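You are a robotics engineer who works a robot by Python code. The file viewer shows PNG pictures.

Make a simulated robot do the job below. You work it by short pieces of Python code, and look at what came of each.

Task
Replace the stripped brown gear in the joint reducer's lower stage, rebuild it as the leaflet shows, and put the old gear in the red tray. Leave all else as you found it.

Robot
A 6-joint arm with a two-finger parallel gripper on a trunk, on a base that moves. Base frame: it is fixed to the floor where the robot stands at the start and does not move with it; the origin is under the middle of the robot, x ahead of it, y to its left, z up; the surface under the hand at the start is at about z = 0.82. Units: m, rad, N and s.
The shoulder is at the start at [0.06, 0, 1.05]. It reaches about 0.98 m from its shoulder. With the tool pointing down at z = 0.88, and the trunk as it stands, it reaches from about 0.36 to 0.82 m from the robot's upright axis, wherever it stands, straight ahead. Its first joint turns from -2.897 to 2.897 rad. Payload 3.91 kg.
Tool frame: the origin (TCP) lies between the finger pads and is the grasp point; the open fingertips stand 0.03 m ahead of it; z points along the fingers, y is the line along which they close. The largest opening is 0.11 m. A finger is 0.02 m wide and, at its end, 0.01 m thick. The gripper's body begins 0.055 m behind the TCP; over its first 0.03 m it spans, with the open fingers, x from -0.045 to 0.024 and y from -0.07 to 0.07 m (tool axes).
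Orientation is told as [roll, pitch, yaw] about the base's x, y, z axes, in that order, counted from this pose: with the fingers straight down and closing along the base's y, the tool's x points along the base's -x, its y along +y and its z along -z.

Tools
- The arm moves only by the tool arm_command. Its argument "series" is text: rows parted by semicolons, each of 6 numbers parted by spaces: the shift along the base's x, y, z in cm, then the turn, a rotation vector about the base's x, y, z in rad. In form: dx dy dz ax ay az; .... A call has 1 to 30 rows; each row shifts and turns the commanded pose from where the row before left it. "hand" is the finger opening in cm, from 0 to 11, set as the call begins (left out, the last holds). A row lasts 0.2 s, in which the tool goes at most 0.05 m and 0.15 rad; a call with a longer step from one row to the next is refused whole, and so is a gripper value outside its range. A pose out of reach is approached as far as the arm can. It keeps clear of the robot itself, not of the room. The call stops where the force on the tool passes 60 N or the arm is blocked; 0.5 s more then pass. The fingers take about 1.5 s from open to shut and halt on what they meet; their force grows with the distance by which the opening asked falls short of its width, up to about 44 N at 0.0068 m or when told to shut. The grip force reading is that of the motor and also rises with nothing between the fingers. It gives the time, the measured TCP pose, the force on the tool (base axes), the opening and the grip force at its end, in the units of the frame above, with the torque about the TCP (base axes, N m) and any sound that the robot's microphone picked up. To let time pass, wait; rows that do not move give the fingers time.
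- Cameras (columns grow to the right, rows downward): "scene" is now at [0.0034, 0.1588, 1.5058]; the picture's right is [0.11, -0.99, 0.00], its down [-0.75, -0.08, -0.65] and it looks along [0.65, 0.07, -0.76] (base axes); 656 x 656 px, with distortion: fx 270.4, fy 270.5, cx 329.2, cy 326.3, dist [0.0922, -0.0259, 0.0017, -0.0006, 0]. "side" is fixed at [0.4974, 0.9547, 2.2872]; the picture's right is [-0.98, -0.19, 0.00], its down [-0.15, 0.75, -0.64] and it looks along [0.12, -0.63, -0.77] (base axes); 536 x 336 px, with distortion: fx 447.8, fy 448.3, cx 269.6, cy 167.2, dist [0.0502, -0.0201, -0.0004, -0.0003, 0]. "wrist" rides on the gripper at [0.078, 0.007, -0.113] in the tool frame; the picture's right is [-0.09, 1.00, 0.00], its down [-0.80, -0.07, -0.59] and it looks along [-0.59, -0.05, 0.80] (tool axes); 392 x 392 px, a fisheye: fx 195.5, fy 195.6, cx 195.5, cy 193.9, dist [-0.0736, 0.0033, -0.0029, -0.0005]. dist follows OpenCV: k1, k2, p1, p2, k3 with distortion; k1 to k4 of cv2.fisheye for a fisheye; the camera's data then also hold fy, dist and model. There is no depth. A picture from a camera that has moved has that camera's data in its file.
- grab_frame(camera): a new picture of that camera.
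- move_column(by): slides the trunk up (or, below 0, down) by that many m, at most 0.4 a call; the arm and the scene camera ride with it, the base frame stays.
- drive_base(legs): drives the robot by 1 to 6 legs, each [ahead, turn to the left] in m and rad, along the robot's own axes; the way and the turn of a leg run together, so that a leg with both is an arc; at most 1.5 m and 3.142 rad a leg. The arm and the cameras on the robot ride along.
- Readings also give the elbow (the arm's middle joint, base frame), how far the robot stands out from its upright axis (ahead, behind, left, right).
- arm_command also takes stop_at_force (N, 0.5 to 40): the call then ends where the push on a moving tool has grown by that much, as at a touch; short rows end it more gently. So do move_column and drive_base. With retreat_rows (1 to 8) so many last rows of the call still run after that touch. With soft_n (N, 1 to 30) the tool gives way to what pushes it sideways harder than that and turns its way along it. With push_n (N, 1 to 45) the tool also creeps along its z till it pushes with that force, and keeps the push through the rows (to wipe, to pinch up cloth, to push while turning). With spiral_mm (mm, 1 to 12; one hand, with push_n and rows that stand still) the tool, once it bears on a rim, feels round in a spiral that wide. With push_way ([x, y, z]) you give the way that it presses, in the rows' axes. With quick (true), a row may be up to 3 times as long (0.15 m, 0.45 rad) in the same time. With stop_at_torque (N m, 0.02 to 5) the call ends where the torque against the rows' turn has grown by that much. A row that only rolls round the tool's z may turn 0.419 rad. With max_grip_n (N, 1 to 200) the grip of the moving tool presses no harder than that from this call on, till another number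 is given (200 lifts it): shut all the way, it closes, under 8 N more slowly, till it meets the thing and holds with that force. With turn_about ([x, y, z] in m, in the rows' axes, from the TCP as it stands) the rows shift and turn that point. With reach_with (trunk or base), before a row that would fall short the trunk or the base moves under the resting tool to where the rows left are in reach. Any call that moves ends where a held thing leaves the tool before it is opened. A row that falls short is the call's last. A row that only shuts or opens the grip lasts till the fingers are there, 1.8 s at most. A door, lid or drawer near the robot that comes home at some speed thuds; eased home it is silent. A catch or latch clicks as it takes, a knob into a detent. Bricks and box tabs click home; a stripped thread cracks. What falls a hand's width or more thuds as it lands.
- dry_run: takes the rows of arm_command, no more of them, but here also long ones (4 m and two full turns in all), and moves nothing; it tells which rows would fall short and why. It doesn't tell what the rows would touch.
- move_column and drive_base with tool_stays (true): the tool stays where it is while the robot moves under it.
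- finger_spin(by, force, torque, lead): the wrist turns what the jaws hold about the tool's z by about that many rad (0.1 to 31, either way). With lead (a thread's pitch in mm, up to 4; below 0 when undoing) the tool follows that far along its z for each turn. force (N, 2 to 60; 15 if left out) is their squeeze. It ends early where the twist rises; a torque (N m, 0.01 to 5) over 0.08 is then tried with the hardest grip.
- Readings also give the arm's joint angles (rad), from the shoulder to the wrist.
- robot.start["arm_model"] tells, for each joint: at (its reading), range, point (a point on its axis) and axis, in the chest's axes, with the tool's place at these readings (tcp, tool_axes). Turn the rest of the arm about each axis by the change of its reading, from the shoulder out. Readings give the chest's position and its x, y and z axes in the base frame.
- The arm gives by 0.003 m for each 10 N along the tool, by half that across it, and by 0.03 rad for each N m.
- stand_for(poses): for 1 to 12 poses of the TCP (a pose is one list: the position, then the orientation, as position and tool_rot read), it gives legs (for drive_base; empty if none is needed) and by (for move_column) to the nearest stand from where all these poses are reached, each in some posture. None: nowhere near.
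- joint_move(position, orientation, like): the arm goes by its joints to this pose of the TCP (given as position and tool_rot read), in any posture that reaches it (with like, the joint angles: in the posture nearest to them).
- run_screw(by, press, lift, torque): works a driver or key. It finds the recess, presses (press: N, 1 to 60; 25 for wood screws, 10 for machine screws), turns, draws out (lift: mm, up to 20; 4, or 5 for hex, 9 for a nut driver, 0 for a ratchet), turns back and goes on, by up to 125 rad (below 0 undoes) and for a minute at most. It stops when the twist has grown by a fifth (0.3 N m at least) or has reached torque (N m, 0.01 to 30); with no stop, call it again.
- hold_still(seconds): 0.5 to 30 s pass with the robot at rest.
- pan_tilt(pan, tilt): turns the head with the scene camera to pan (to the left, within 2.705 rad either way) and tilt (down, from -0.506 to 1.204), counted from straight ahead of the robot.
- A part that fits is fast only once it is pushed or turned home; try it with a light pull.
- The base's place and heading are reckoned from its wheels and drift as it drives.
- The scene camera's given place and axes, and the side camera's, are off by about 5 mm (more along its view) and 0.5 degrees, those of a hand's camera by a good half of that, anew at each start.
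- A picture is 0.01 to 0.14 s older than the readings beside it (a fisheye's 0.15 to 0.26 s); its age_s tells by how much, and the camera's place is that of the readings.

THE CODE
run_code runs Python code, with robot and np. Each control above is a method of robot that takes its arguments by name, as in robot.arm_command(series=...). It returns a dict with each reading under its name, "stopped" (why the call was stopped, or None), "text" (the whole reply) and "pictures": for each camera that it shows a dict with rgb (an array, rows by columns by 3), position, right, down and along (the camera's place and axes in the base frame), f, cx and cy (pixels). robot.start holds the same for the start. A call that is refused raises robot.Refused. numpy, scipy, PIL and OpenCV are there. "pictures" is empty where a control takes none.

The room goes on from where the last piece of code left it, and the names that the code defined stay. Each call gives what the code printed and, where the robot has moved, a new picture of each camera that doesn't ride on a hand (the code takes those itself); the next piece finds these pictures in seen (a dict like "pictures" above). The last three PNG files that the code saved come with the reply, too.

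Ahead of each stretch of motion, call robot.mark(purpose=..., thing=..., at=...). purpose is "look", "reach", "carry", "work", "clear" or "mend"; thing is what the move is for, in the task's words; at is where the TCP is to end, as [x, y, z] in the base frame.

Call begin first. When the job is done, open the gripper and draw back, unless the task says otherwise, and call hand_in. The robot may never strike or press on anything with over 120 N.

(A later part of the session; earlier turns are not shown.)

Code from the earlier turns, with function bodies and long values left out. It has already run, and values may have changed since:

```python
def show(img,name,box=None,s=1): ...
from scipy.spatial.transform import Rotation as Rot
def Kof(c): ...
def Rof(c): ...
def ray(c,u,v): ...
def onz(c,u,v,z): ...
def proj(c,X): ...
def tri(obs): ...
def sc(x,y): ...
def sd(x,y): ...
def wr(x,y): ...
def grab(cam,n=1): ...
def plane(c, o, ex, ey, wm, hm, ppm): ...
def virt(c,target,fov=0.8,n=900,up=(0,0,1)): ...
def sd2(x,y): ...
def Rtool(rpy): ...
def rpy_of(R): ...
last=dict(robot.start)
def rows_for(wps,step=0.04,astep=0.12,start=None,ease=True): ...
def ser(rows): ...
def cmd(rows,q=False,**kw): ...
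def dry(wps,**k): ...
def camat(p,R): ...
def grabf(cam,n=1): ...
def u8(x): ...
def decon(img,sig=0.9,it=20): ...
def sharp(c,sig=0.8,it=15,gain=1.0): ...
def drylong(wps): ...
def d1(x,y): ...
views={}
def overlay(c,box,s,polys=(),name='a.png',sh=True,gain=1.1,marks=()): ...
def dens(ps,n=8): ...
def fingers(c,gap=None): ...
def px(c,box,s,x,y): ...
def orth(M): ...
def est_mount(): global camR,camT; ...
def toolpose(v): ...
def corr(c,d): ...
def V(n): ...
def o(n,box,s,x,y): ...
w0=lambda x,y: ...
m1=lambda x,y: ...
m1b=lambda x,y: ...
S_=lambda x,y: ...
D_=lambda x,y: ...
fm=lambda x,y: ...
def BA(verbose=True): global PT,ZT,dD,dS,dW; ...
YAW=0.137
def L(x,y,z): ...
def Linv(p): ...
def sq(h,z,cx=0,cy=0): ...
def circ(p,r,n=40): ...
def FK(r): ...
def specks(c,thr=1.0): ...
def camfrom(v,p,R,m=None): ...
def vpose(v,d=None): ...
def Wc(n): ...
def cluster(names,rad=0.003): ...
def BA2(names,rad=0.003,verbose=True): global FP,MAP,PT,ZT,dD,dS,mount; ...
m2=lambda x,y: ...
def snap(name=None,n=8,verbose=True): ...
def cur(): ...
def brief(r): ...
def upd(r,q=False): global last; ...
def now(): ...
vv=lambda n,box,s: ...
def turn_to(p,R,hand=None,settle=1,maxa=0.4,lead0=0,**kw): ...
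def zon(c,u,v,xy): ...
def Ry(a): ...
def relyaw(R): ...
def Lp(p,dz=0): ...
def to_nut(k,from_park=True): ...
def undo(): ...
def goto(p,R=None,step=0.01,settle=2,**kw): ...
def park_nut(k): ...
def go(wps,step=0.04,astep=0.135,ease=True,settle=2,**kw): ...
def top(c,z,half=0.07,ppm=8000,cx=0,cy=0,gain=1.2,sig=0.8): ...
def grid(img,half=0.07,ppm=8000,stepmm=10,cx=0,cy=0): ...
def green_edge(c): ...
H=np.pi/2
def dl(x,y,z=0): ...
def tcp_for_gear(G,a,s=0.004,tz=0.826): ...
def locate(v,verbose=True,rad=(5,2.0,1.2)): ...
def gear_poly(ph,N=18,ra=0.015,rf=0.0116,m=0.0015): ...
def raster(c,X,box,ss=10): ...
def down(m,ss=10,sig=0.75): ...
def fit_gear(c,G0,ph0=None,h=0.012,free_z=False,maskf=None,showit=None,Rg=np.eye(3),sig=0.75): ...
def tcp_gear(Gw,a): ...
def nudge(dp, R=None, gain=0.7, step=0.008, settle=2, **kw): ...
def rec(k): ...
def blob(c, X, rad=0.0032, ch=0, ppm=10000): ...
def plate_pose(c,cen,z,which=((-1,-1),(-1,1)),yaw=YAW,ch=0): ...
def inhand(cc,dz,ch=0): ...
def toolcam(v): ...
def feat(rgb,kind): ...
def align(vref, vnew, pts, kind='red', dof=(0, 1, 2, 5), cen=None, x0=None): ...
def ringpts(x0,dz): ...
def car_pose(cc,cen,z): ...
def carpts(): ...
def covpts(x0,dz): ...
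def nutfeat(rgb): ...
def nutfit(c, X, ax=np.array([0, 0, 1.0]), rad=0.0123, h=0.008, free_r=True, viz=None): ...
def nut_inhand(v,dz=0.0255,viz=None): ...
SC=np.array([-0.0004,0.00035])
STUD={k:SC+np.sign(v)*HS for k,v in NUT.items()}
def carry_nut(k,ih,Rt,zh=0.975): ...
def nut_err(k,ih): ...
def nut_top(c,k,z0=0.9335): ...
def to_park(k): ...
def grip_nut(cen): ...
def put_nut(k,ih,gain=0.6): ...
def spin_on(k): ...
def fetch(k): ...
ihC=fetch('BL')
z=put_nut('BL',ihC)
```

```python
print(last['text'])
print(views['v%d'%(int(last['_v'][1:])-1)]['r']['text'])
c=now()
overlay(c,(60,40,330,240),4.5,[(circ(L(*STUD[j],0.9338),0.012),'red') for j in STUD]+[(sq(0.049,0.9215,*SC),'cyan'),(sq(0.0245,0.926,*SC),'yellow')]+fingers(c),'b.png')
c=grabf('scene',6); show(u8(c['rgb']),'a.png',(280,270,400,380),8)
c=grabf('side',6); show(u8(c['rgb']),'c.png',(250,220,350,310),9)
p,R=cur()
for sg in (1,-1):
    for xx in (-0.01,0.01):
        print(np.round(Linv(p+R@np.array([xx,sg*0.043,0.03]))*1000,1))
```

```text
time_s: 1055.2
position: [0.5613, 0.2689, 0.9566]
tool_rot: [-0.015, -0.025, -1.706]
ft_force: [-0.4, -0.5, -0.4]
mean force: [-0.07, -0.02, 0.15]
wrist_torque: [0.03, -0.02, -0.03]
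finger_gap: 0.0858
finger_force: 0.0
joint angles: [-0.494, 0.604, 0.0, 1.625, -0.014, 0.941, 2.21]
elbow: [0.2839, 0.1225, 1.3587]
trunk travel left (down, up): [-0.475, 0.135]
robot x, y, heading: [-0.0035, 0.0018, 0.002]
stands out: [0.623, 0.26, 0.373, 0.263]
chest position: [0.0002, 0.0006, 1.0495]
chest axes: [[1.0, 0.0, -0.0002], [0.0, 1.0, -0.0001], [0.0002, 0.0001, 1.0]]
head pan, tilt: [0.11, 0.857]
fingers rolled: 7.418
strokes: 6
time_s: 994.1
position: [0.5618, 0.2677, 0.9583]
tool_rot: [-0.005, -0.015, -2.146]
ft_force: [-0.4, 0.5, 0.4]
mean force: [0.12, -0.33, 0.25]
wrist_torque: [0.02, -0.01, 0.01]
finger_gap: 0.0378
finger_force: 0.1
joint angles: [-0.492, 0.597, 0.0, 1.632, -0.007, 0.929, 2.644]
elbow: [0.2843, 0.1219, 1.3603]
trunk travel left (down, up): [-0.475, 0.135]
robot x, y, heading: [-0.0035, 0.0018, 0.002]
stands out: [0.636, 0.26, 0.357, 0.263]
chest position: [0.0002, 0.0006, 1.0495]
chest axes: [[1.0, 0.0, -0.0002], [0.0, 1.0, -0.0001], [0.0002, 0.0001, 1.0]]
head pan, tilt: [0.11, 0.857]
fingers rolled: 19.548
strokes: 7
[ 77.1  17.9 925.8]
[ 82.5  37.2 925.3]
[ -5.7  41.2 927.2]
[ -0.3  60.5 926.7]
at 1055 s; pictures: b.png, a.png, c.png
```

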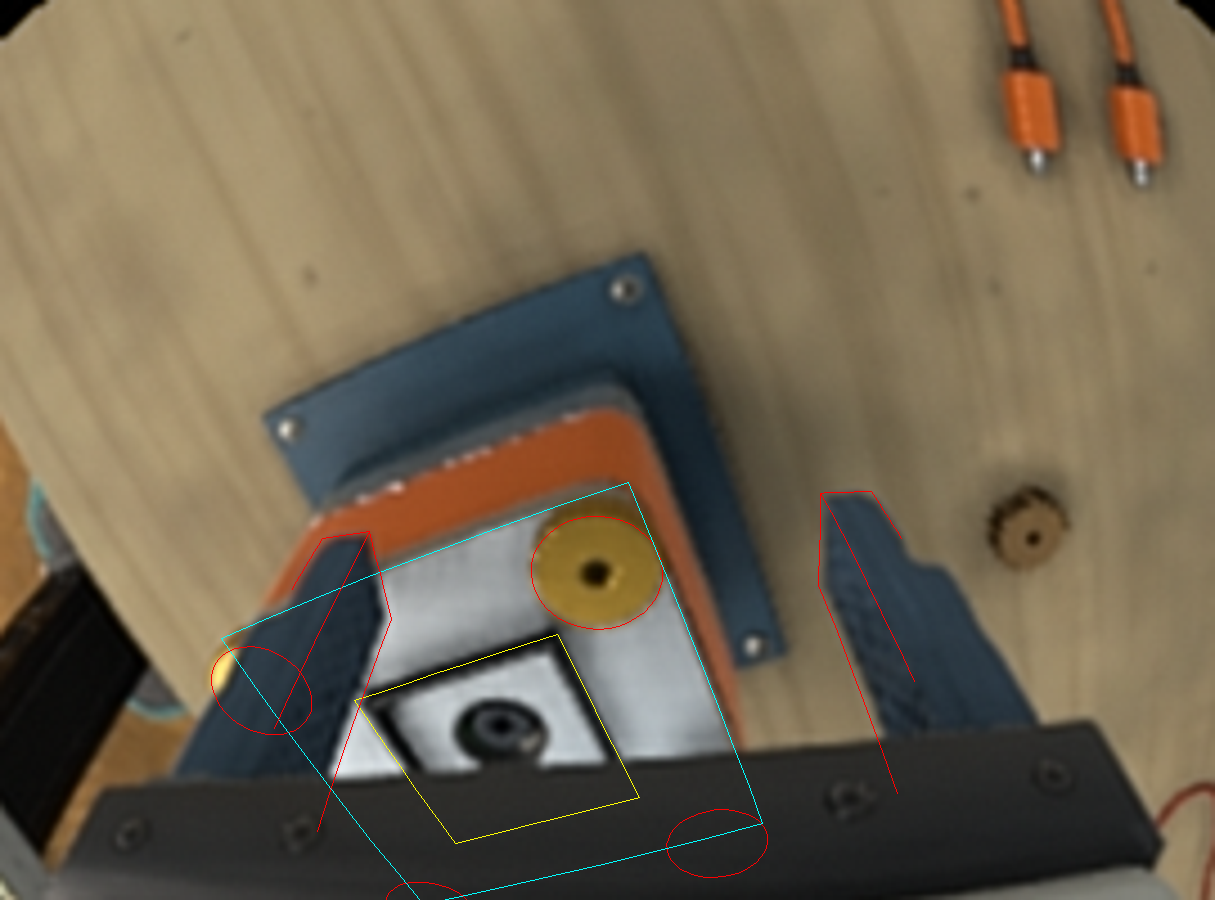

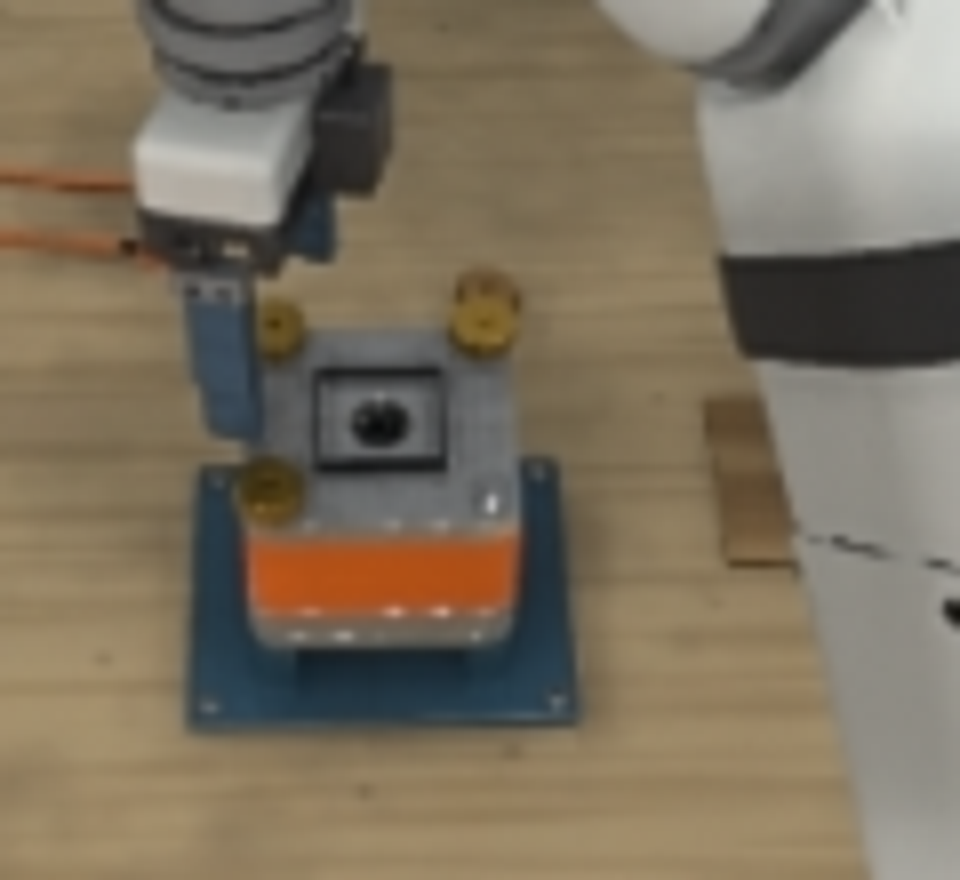

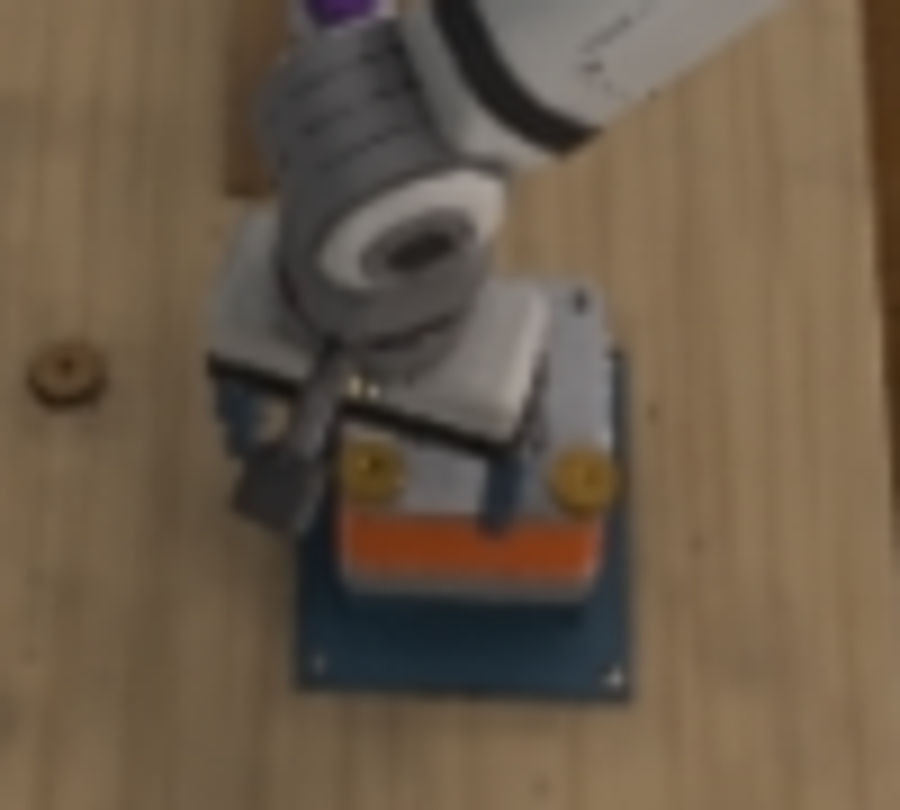

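```python
p,R=cur()
robot.mark(purpose='mend',thing='third thumb nut: level the hand and finish tightening',at=L(*STUD['BL'],0.9593).tolist())
tgt=L(*STUD['BL'],0.9593); a=relyaw(R)
rv=Rot.from_matrix(Ry(a)@R.T).as_rotvec()
d=(tgt-p)*100
r=cmd(np.array([[d[0],d[1],d[2],*rv]]+[[0]*6]*2),hand=3.7)
```

```text
t=1056.3 pos [0.5614, 0.2682, 0.9601] rot [0.001, 0.001, -1.707] F [-0.3, 1.2, -0.9] T [-0.01, -0.05, -0.01] gap 0.037 gf 0.1 
    mean force: [0.19, 0.16, -0.15]
    vis n=19 rms=0.70 d [-0.1 -0.3 -0.1 -1.5  0.9  0.4] pos [0.5613 0.2679 0.96  ] rpy [ 0.0003 -0.0006 -1.7066] local [ 38.53  39.38 959.96]
at 1056 s; pictures: scene, side
```

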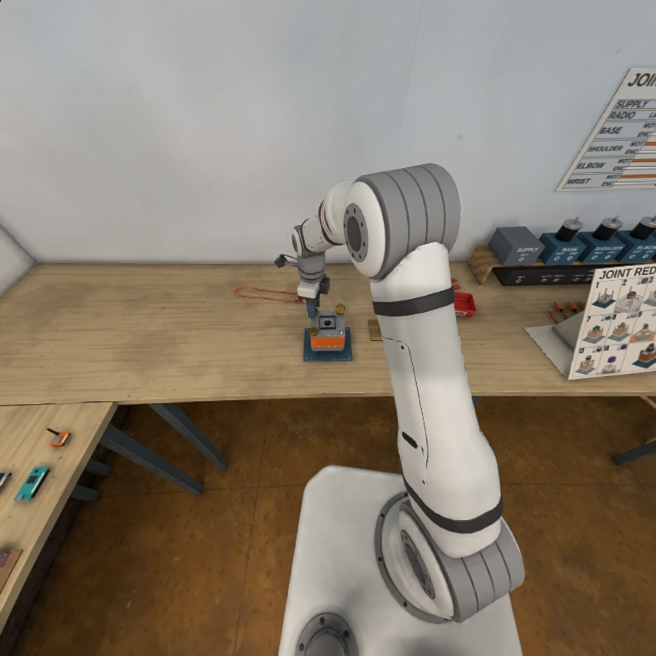

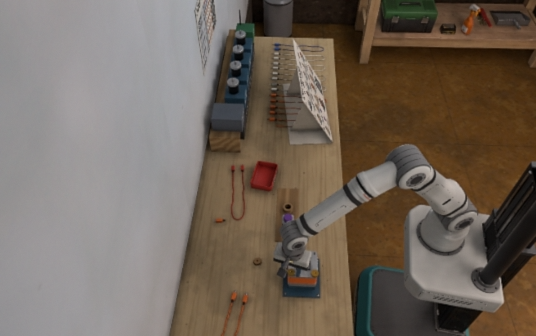

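```python
robot.mark(purpose='work',thing='screw the thumb nut tight',at=L(*STUD['BL'],0.9595).tolist())
r=upd(robot.finger_spin(by=5,force=25,torque=0.3,lead=1.0))
print('   top',nut_top(now(),'BL'))
show(sharp(now(),0.8,12,1.1)['rgb'],'b.png',(90,60,300,230),5)
```

```text
t=1104.8 pos [0.5618, 0.2694, 0.9602] rot [-0.001, -0.002, -0.113] F [0.0, 1.0, -0.2] T [0.0, 0.01, 0.04] gap 0.0362 gf 0.0 STOP:the twist at the wrist rose to the torque asked for
    mean force: [-0.06, -0.2, 0.39] | fingers rolled: 4.555 | strokes: 6 | stopped: the twist at the wrist rose to the torque asked for
    vis n=36 rms=0.81 d [ 0.2 -1.7 -1.4  0.3  1.3 -0.5] pos [0.562  0.2677 0.9588] rpy [-0.0008 -0.0007 -0.1135] local [ 39.24  39.13 958.81]
   top (np.float64(933.98), np.float64(0.09))
at 1105 s; pictures: scene, side, b.png
```

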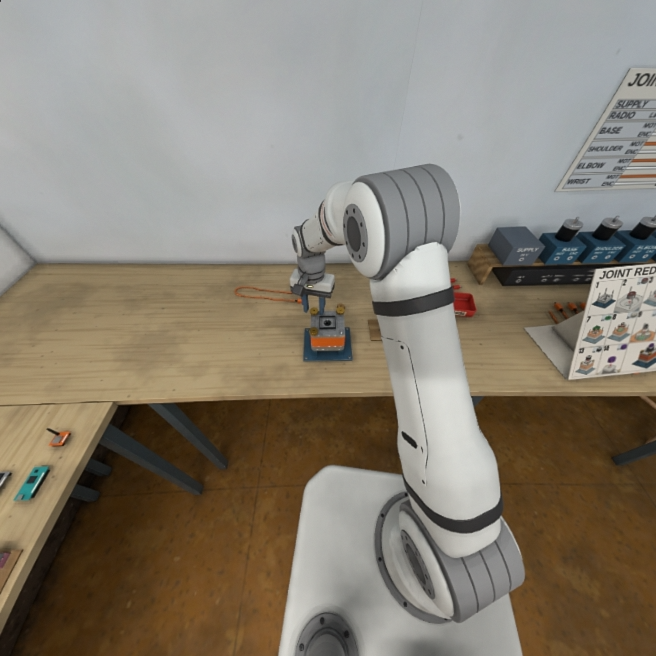

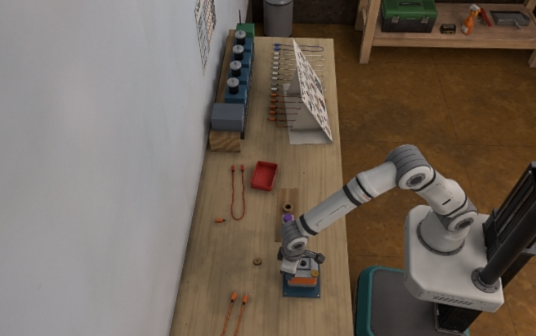

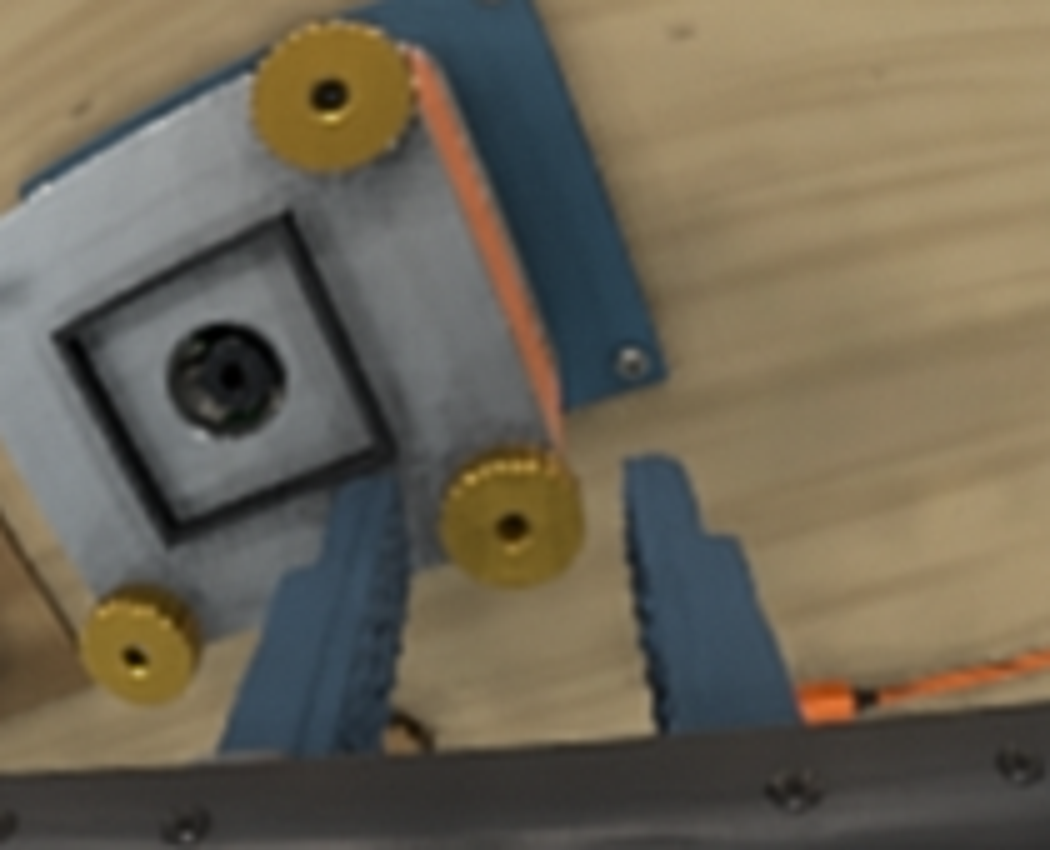

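```python
def grip_nut(cen,zg=0.8573):
    p,R=cur(); tgt=np.r_[cen[:2],zg]
    r=nudge(tgt-p,Ry(H),gain=0.8,step=0.01)
    p,R=cur(); c2,rad=nutfit(now(),cen); o=R.T@(c2-p); print('   before closing',np.round(o*1000,2))
    assert abs(o[0])<0.002 and abs(o[1])<0.003 and 0.8535<p[2]<0.860
    d=(np.r_[c2[:2],zg]-p)*np.array([0.5,0.5,0.8])*100
    if np.linalg.norm(d)<0.05: d=d*0
    r=cmd(np.array([list(d)+[0,0,0]]+[[0]*6]*3),hand=0)
    p,R=cur(); dz=p[2]-0.8315; ih,rad=nut_inhand(last['_v'],dz,viz='a.png'); print('   in hand',np.round(ih*1000,2),rad)
    return ih,R
ihD=fetch('FR')
```

```text
t=1108.6 pos [0.477, -0.0353, 0.8761] rot [-0.001, -0.002, 1.712] F [0.1, -0.6, 0.3] T [0.0, -0.03, -0.02] gap 0.0362 gf 0.2 
    mean force: [0.08, 0.16, -0.58]
    vis n=6 rms=0.69 d [-0.2 -0.2  1.3 -0.7  1.1  2.3] pos [ 0.4768 -0.0355  0.8774] rpy [ 0.0002 -0.0015  1.7143] local [ -86.57 -249.58  877.35]
   nut at [ -86.1821 -248.8999  831.5   ] 0.011571120716614928
t=1109.7 pos [0.4772, -0.0353, 0.8574] rot [0.0, -0.003, 1.701] F [-0.9, 0.5, 0.0] T [-0.02, 0.01, 0.02] gap 0.0362 gf 0.1 
    mean force: [0.2, -0.18, -0.26]
    vis n=7 rms=1.23 d [ 0.1  0.2 -0.7 -0.6  1.   4.8] pos [ 0.4773 -0.0351  0.8567] rpy [ 0.0011 -0.0025  1.7058] local [ -86.05 -249.29  856.74]
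   before closing [-0.81  0.47 25.24]
t=1111.1 pos [0.4769, -0.0345, 0.8561] rot [0.0, -0.003, 1.701] F [0.0, 0.5, 0.2] T [-0.02, -0.03, -0.02] gap 0.0228 gf 43.7 
    mean force: [0.43, -0.29, -0.2]
    vis n=5 rms=0.44 d [-0.   0.3  0.7 -0.3 -0.5 -2.4] pos [ 0.4769 -0.0342  0.8568] rpy [-0.0004 -0.0026  1.6986] local [ -86.31 -248.36  856.83]
   in hand [-0.77 -0.07 25.33] 0.011619919416809026
t=1113.6 pos [0.4949, 0.181, 0.9747] rot [0.0, -0.003, 1.71] F [-0.5, -0.5, -0.1] T [0.01, -0.01, -0.02] gap 0.0228 gf 43.9 
    mean force: [-0.39, 0.48, -0.77]
    vis n=15 rms=0.59 d [ 0.6 -0.5  1.1 -0.9  1.5  0.5] pos [0.4955 0.1805 0.9758] rpy [ 0.0016 -0.0023  1.7105] local [-38.56 -38.16 975.83]
[-0.66  0.06 25.33] 0.011317014522971208
   nut bottom [-38.61 -37.36 938.83] err local [-0.69 -1.19]
at 1114 s; pictures: scene, side, a.png, b.png
```

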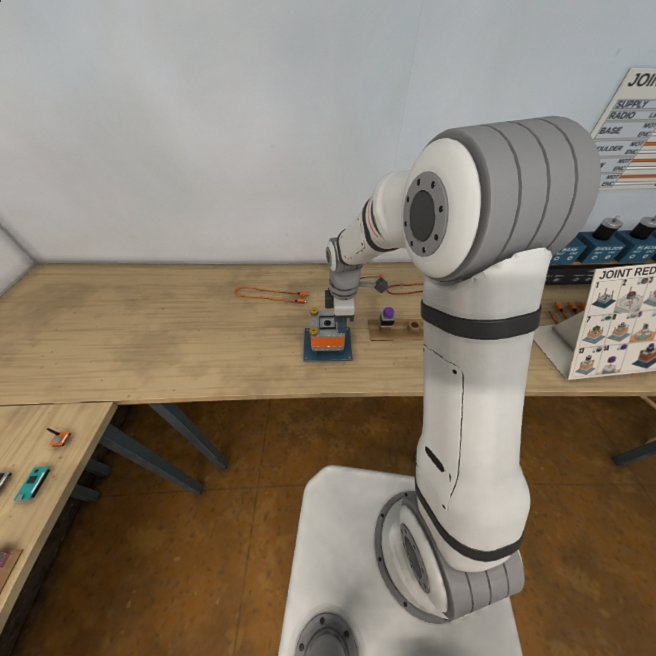

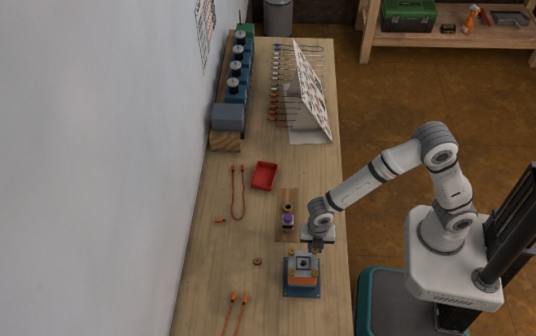

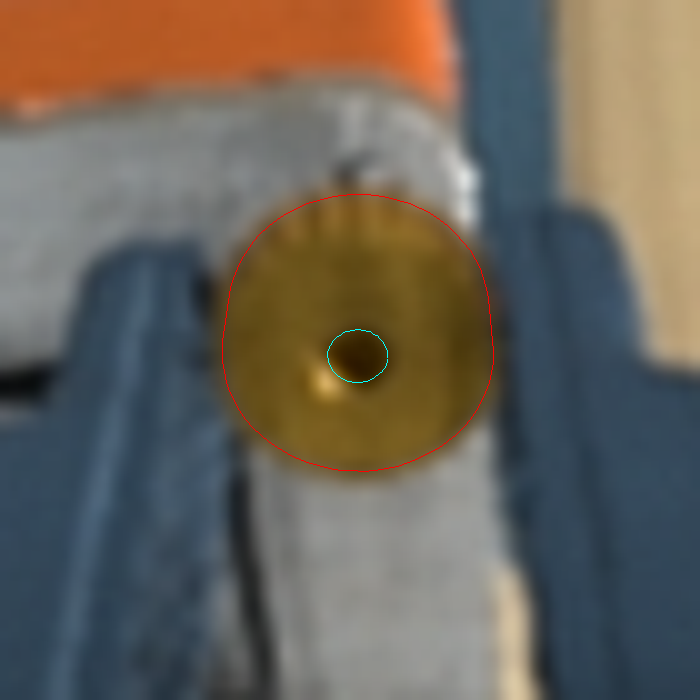

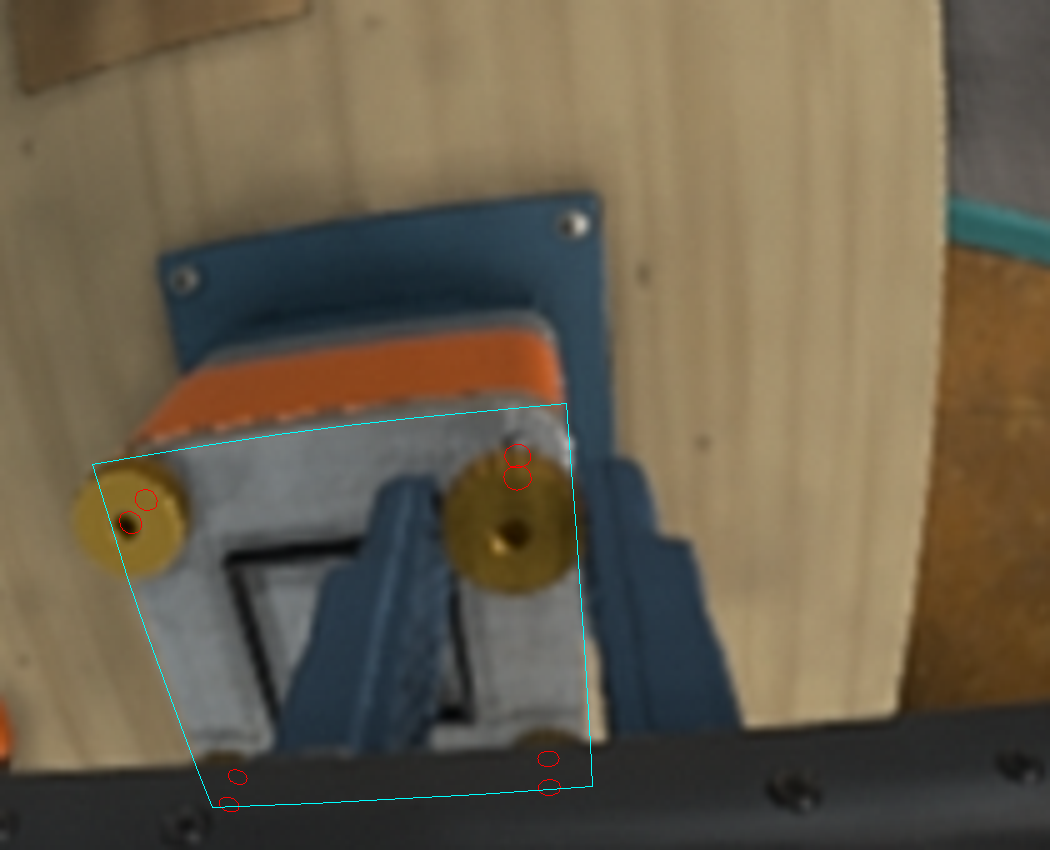

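```python
z=put_nut('FR',ihD)
if 0.9605<z<0.9645:
    robot.mark(purpose='work',thing='screw the thumb nut down',at=L(*STUD['FR'],0.9585).tolist())
    r=upd(robot.finger_spin(by=31,force=25,torque=0.3,lead=0.9))
    print('   top',nut_top(now(),'FR'))
    show(sharp(now(),0.8,12,1.1)['rgb'],'b.png',(90,60,300,230),5)
```

```text
nut bottom [-38.61 -37.36 938.83] err local [-0.69 -1.19]
t=1116.1 pos [0.4941, 0.179, 0.9631] rot [0.002, -0.005, 1.71] F [0.1, 3.1, 1.2] T [0.09, 0.05, -0.03] gap 0.0228 gf 44.2 STOP:stopped in row 10: the force on the tool changed by as much as was asked; the commanded pose now lies on the row's line, as far along as the tool got
    stopped in row 10: the force on the tool changed by as much as was asked; the commanded pose now lies on the row's line, as far along as the tool got
    vis n=18 rms=0.62 d [ 1.1 -0.  -0.1 -0.6  0.3  1.2] pos [0.4952 0.179  0.963 ] rpy [ 0.0024 -0.0045  1.7112] local [-39.1  -39.64 963.  ]
   nut bottom [-39.18 -38.76 926.01] err local [-0.12  0.21]
t=1176.3 pos [0.4941, 0.1805, 0.96] rot [-0.001, 0.008, -2.128] F [0.3, -0.3, 0.5] T [-0.02, 0.03, 0.02] gap 0.0371 gf 0.0 
    mean force: [0.03, -0.11, 0.2] | fingers rolled: 19.548 | strokes: 7
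    vis n=13 rms=0.81 d [ 1.3 -0.4 -0.2 -1.8 -1.1 -1.1] pos [0.4954 0.1801 0.9598] rpy [ 0.0009  0.0071 -2.1291] local [-38.7  -38.59 959.8 ]
   top (np.float64(935.41), np.float64(0.34))
at 1176 s; pictures: scene, side, b.png
```

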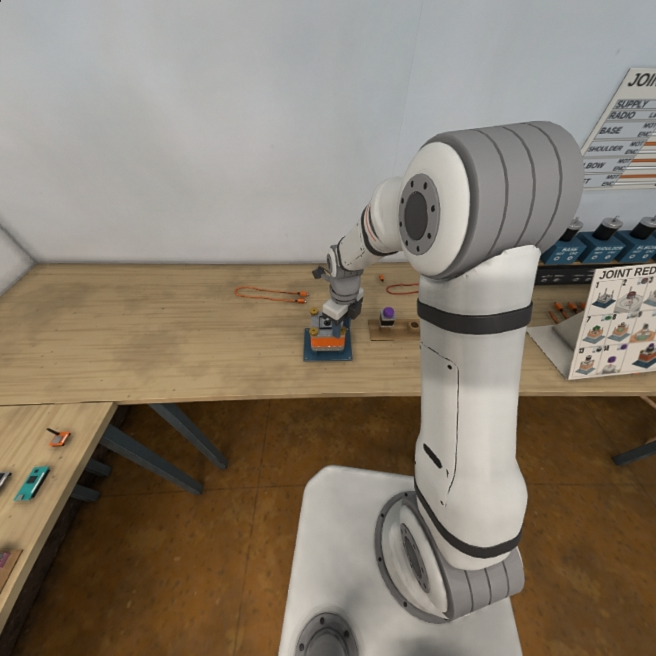

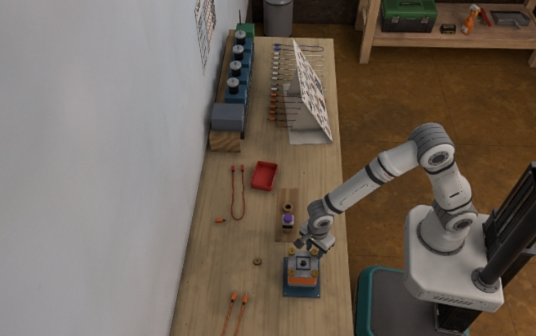

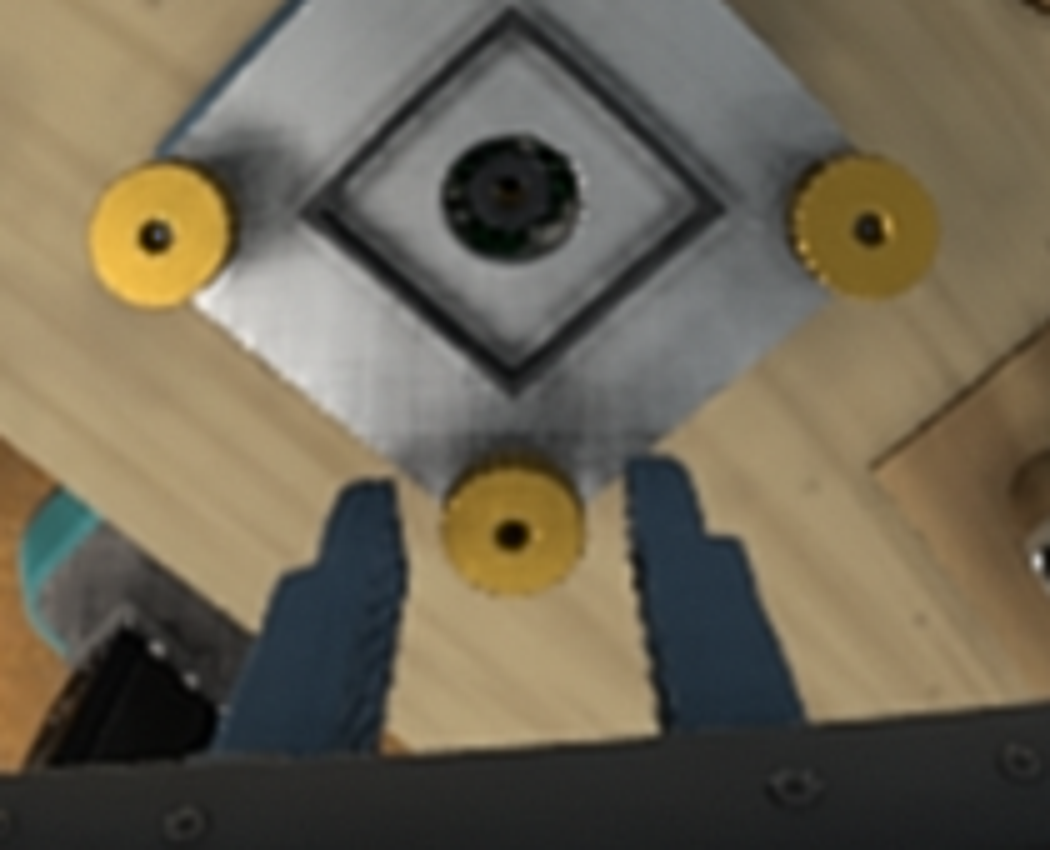

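```python
r=upd(robot.finger_spin(by=13,force=25,torque=0.3,lead=0.9))
print('   top',nut_top(now(),'FR'))
show(sharp(now(),0.8,12,1.1)['rgb'],'b.png',(90,60,300,230),5)
```

```text
t=1209.4 pos [0.4958, 0.1803, 0.9581] rot [-0.001, -0.002, -1.43] F [0.1, -0.5, -0.5] T [0.0, -0.03, -0.03] gap 0.0363 gf 0.0 STOP:the twist at the wrist rose to the torque asked for
    mean force: [-0.26, -0.09, -0.08] | fingers rolled: 5.585 | strokes: 4 | stopped: the twist at the wrist rose to the torque asked for
    vis n=16 rms=0.76 d [-0.5  0.1 -0.6  0.   0.9 -1.5] pos [0.4953 0.1804 0.9575] rpy [-0.0019 -0.0018 -1.4315] local [-38.73 -38.28 957.46]
   top (np.float64(933.93), np.float64(0.2))
at 1209 s; pictures: scene, side, b.png
```

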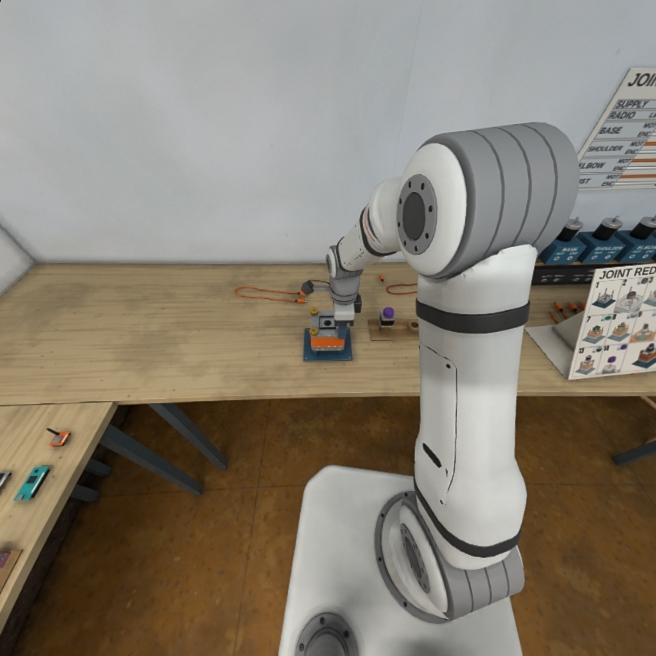

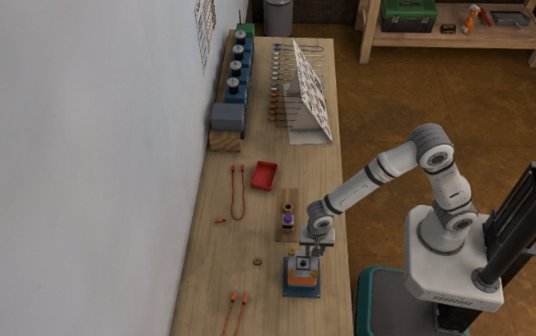

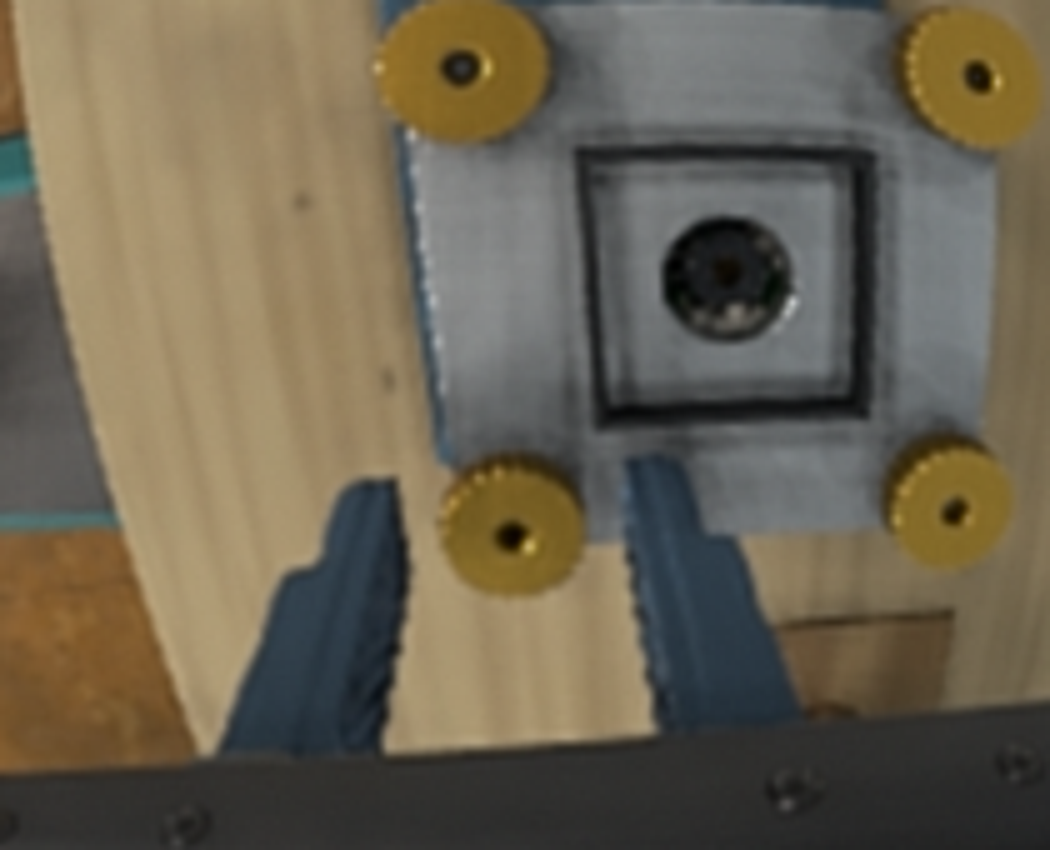

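```python
print([k for k in views][:12])
for i in range(1,8):
    v=views['v%d'%i]; p,R=vpose(v)
    ex=[l for l in v['r']['text'].split('\n') if not any(l.startswith(k) for k in ('time_s','position','tool_rot','ft_force','wrist_torque','finger_gap','finger_force','elbow','trunk travel','robot x','stands out','chest','head pan','joint angles','joints allow'))]
    print(i,np.round(Linv(p)*1000,2),np.round(Linv(v['tcp'])*1000,2),'rpy',np.round(rpy_of(R),4),'gap %.1f'%(v['gap']*1000),'gf',v['r']['finger_force'],'F',v['r']['ft_force'],' | '.join(ex)[:260])
ims=[sharp(views['v%d'%i],0.8,12,1.1)['rgb'][60:230,110:280] for i in range(1,7)]
show(np.vstack([np.hstack(ims[:3]),np.hstack(ims[3:])]),'b.png',None,3.2)
c=grabf('scene',6); show(u8(c['rgb']),'a.png',(290,270,440,380),7)
```

```text
['m1', 'W0', 'W1', 'm2', 'v1', 'v2', 'v3', 'v4', 'v5', 'v6', 'v7', 'v8']
1 [  1.27   0.09 962.88] [  0.2   -0.93 963.4 ] rpy [0.     0.0021 0.1432] gap 41.5 gf 43.4 F [-0.9, 3.5, 1.2] mean force: [-0.51, 1.28, 0.18]
2 [  1.1    1.37 977.3 ] [  1.56   0.2  977.3 ] rpy [-0.0002  0.002   0.143 ] gap 41.5 gf 43.7 F [-0.3, 0.4, -2.3] heard: pop
3 [  54.78 -188.58  952.46] [  54.58 -189.32  952.5 ] rpy [-0.0008  0.0017  0.1437] gap 41.5 gf 43.7 F [0.6, 0.0, -3.0] 
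4 [  56.11 -190.97  927.56] [  55.76 -190.99  927.7 ] rpy [-0.0009  0.001   0.1438] gap 41.5 gf 44.0 F [0.2, -0.7, -2.5] 
5 [  56.27 -189.78  898.26] [  55.91 -189.91  898.4 ] rpy [-0.0008  0.0014  0.1433] gap 41.5 gf 44.2 F [0.0, 0.6, -1.5] stopped in row 8: the force on the tool changed by as much as was asked; the commanded pose now lies on the row's line, as far along as the tool got
6 [  56.23 -190.16  898.26] [  56.21 -189.95  898.2 ] rpy [-0.001   0.0016  0.1434] gap 53.9 gf 0.1 F [0.1, -0.1, 0.2] mean force: [-0.26, -0.38, -0.47]
7 [-38.98 -39.39 978.06] [-39.03 -39.43 977.6 ] rpy [ 0.0042 -0.0043  0.1349] gap 53.9 gf 0.1 F [1.3, 0.7, 0.0]
at 1209 s; pictures: b.png, a.png
```

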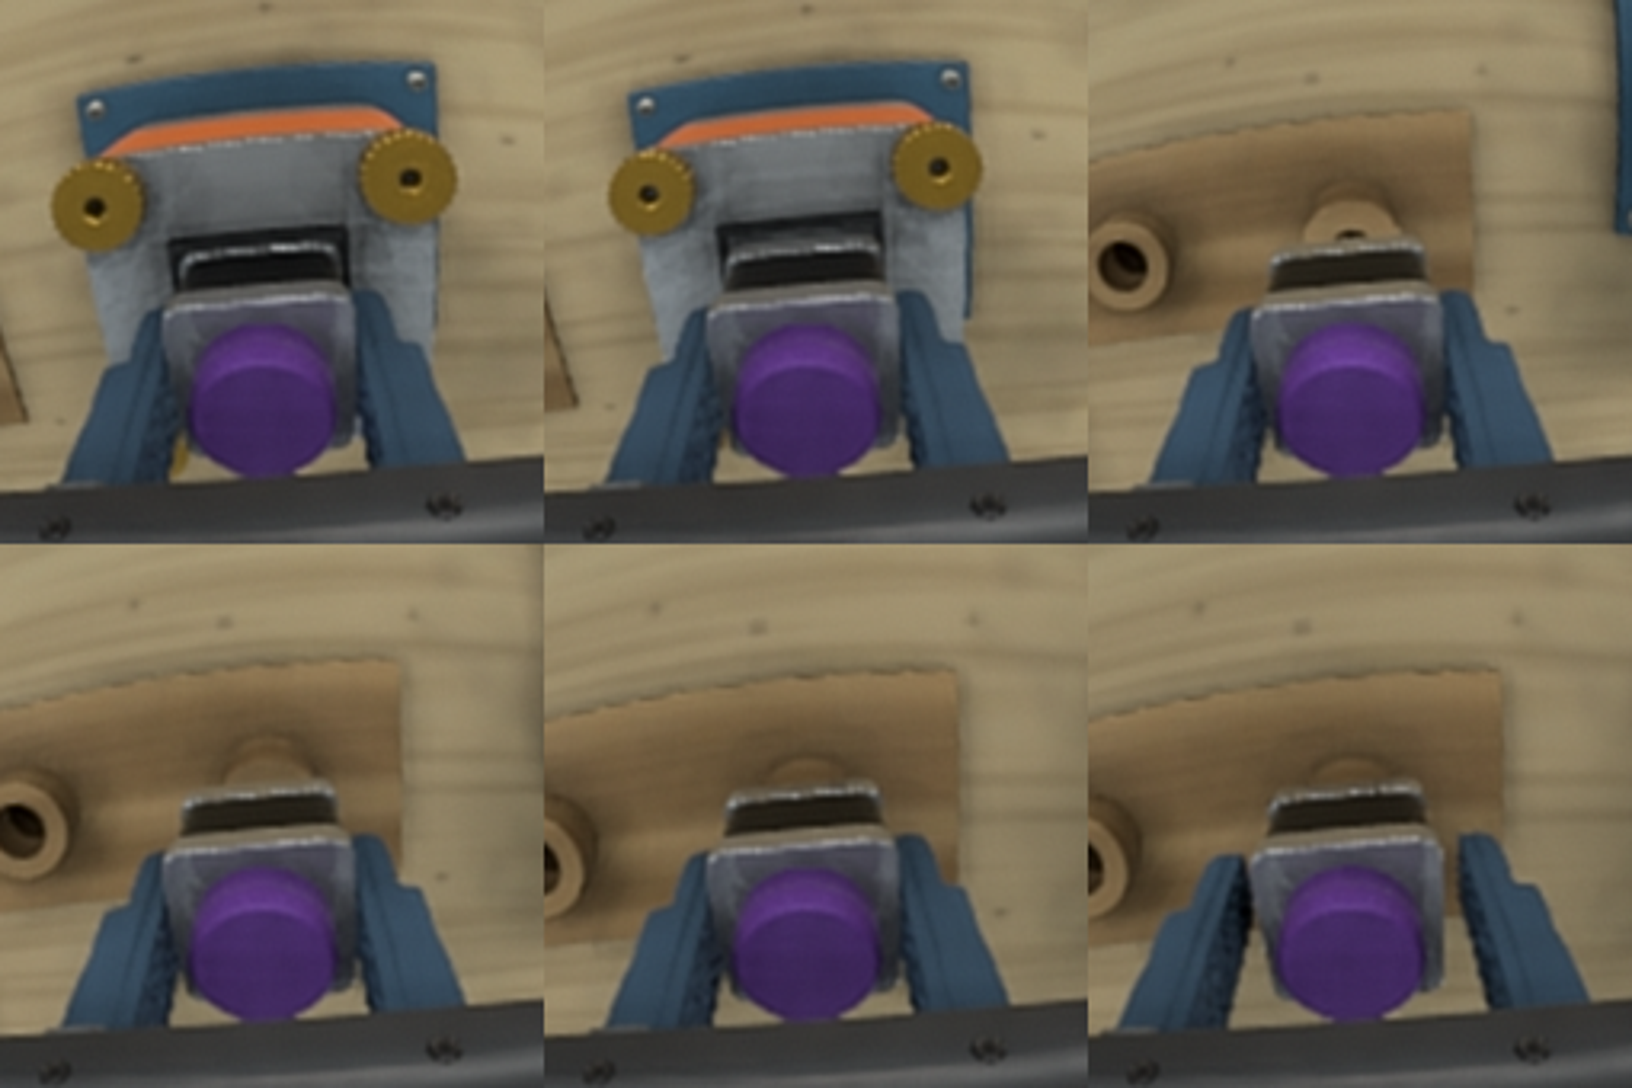

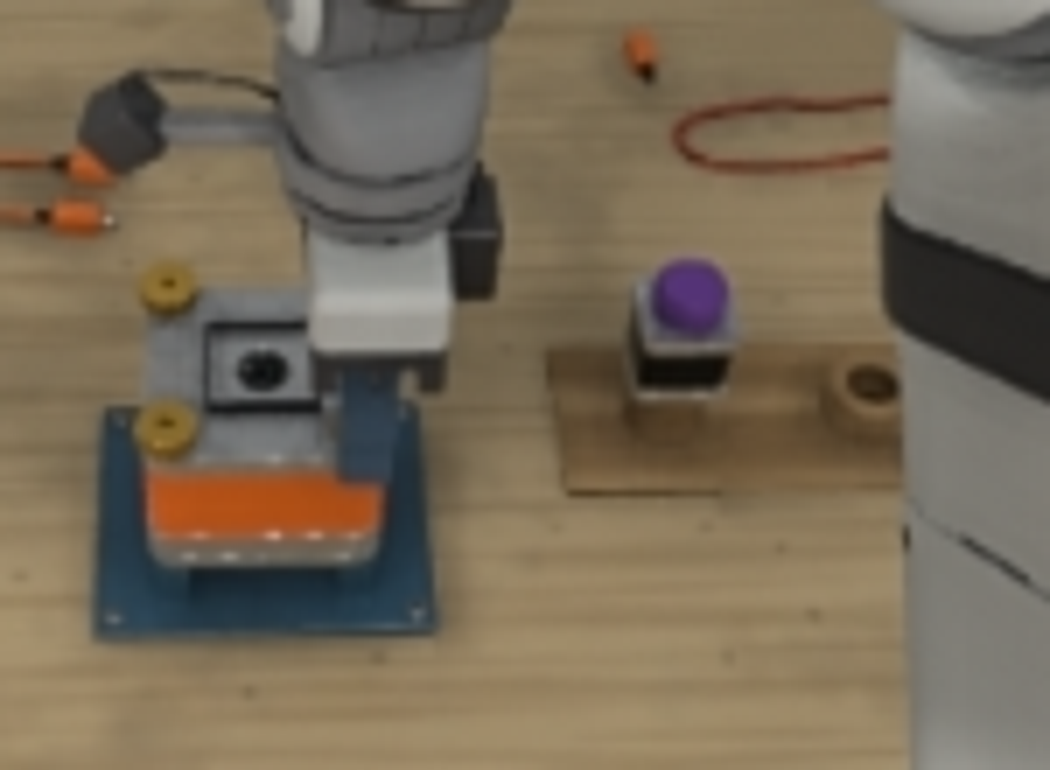

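```python
p,R=cur()
pm,Rm=rec('motor_rest')
robot.mark(purpose='reach',thing='motor',at=pm.tolist())
Rt=Rtool([-0.0008,0.0014,0.1433])
r=go([(p+[0,0,0.022],R),(L(-0.02,-0.07,0.992),Ry(-1.15)),(L(0.035,-0.16,0.985),Ry(-0.35)),(L(0.0562,-0.190,0.965),Rt),(L(0.0562,-0.190,0.945),Rt)],step=0.03,hand=5.6)
c=now()
def sqm(h,z,cx,cy): return sq(h,z,cx,cy)
overlay(c,(110,60,280,230),5.5,[(sq(0.021,0.8955,0.0555,-0.1897),'red'),(sq(0.021,0.857,0.0555,-0.1897),'cyan')],'b.png')
c=Wc('v6')
overlay(c,(110,60,280,230),5.5,[(sq(0.021,0.8955,0.0555,-0.1897),'red'),(sq(0.021,0.857,0.0555,-0.1897),'cyan')],'a.png')
```

```text
t=1213.0 pos [0.6088, 0.0417, 0.9446] rot [0.003, -0.002, 0.142] F [-0.4, 0.1, 0.4] T [-0.02, -0.01, -0.02] gap 0.0562 gf 0.0 
    mean force: [0.29, 0.08, -0.52]
    vis n=28 rms=0.99 d [-0.4  0.3 -0.   0.4  4.7  0.1] pos [0.6084 0.042  0.9446] rpy [0.0041 0.0025 0.1421] local [  54.35 -190.82  944.59]
at 1213 s; pictures: scene, side, b.png, a.png
```

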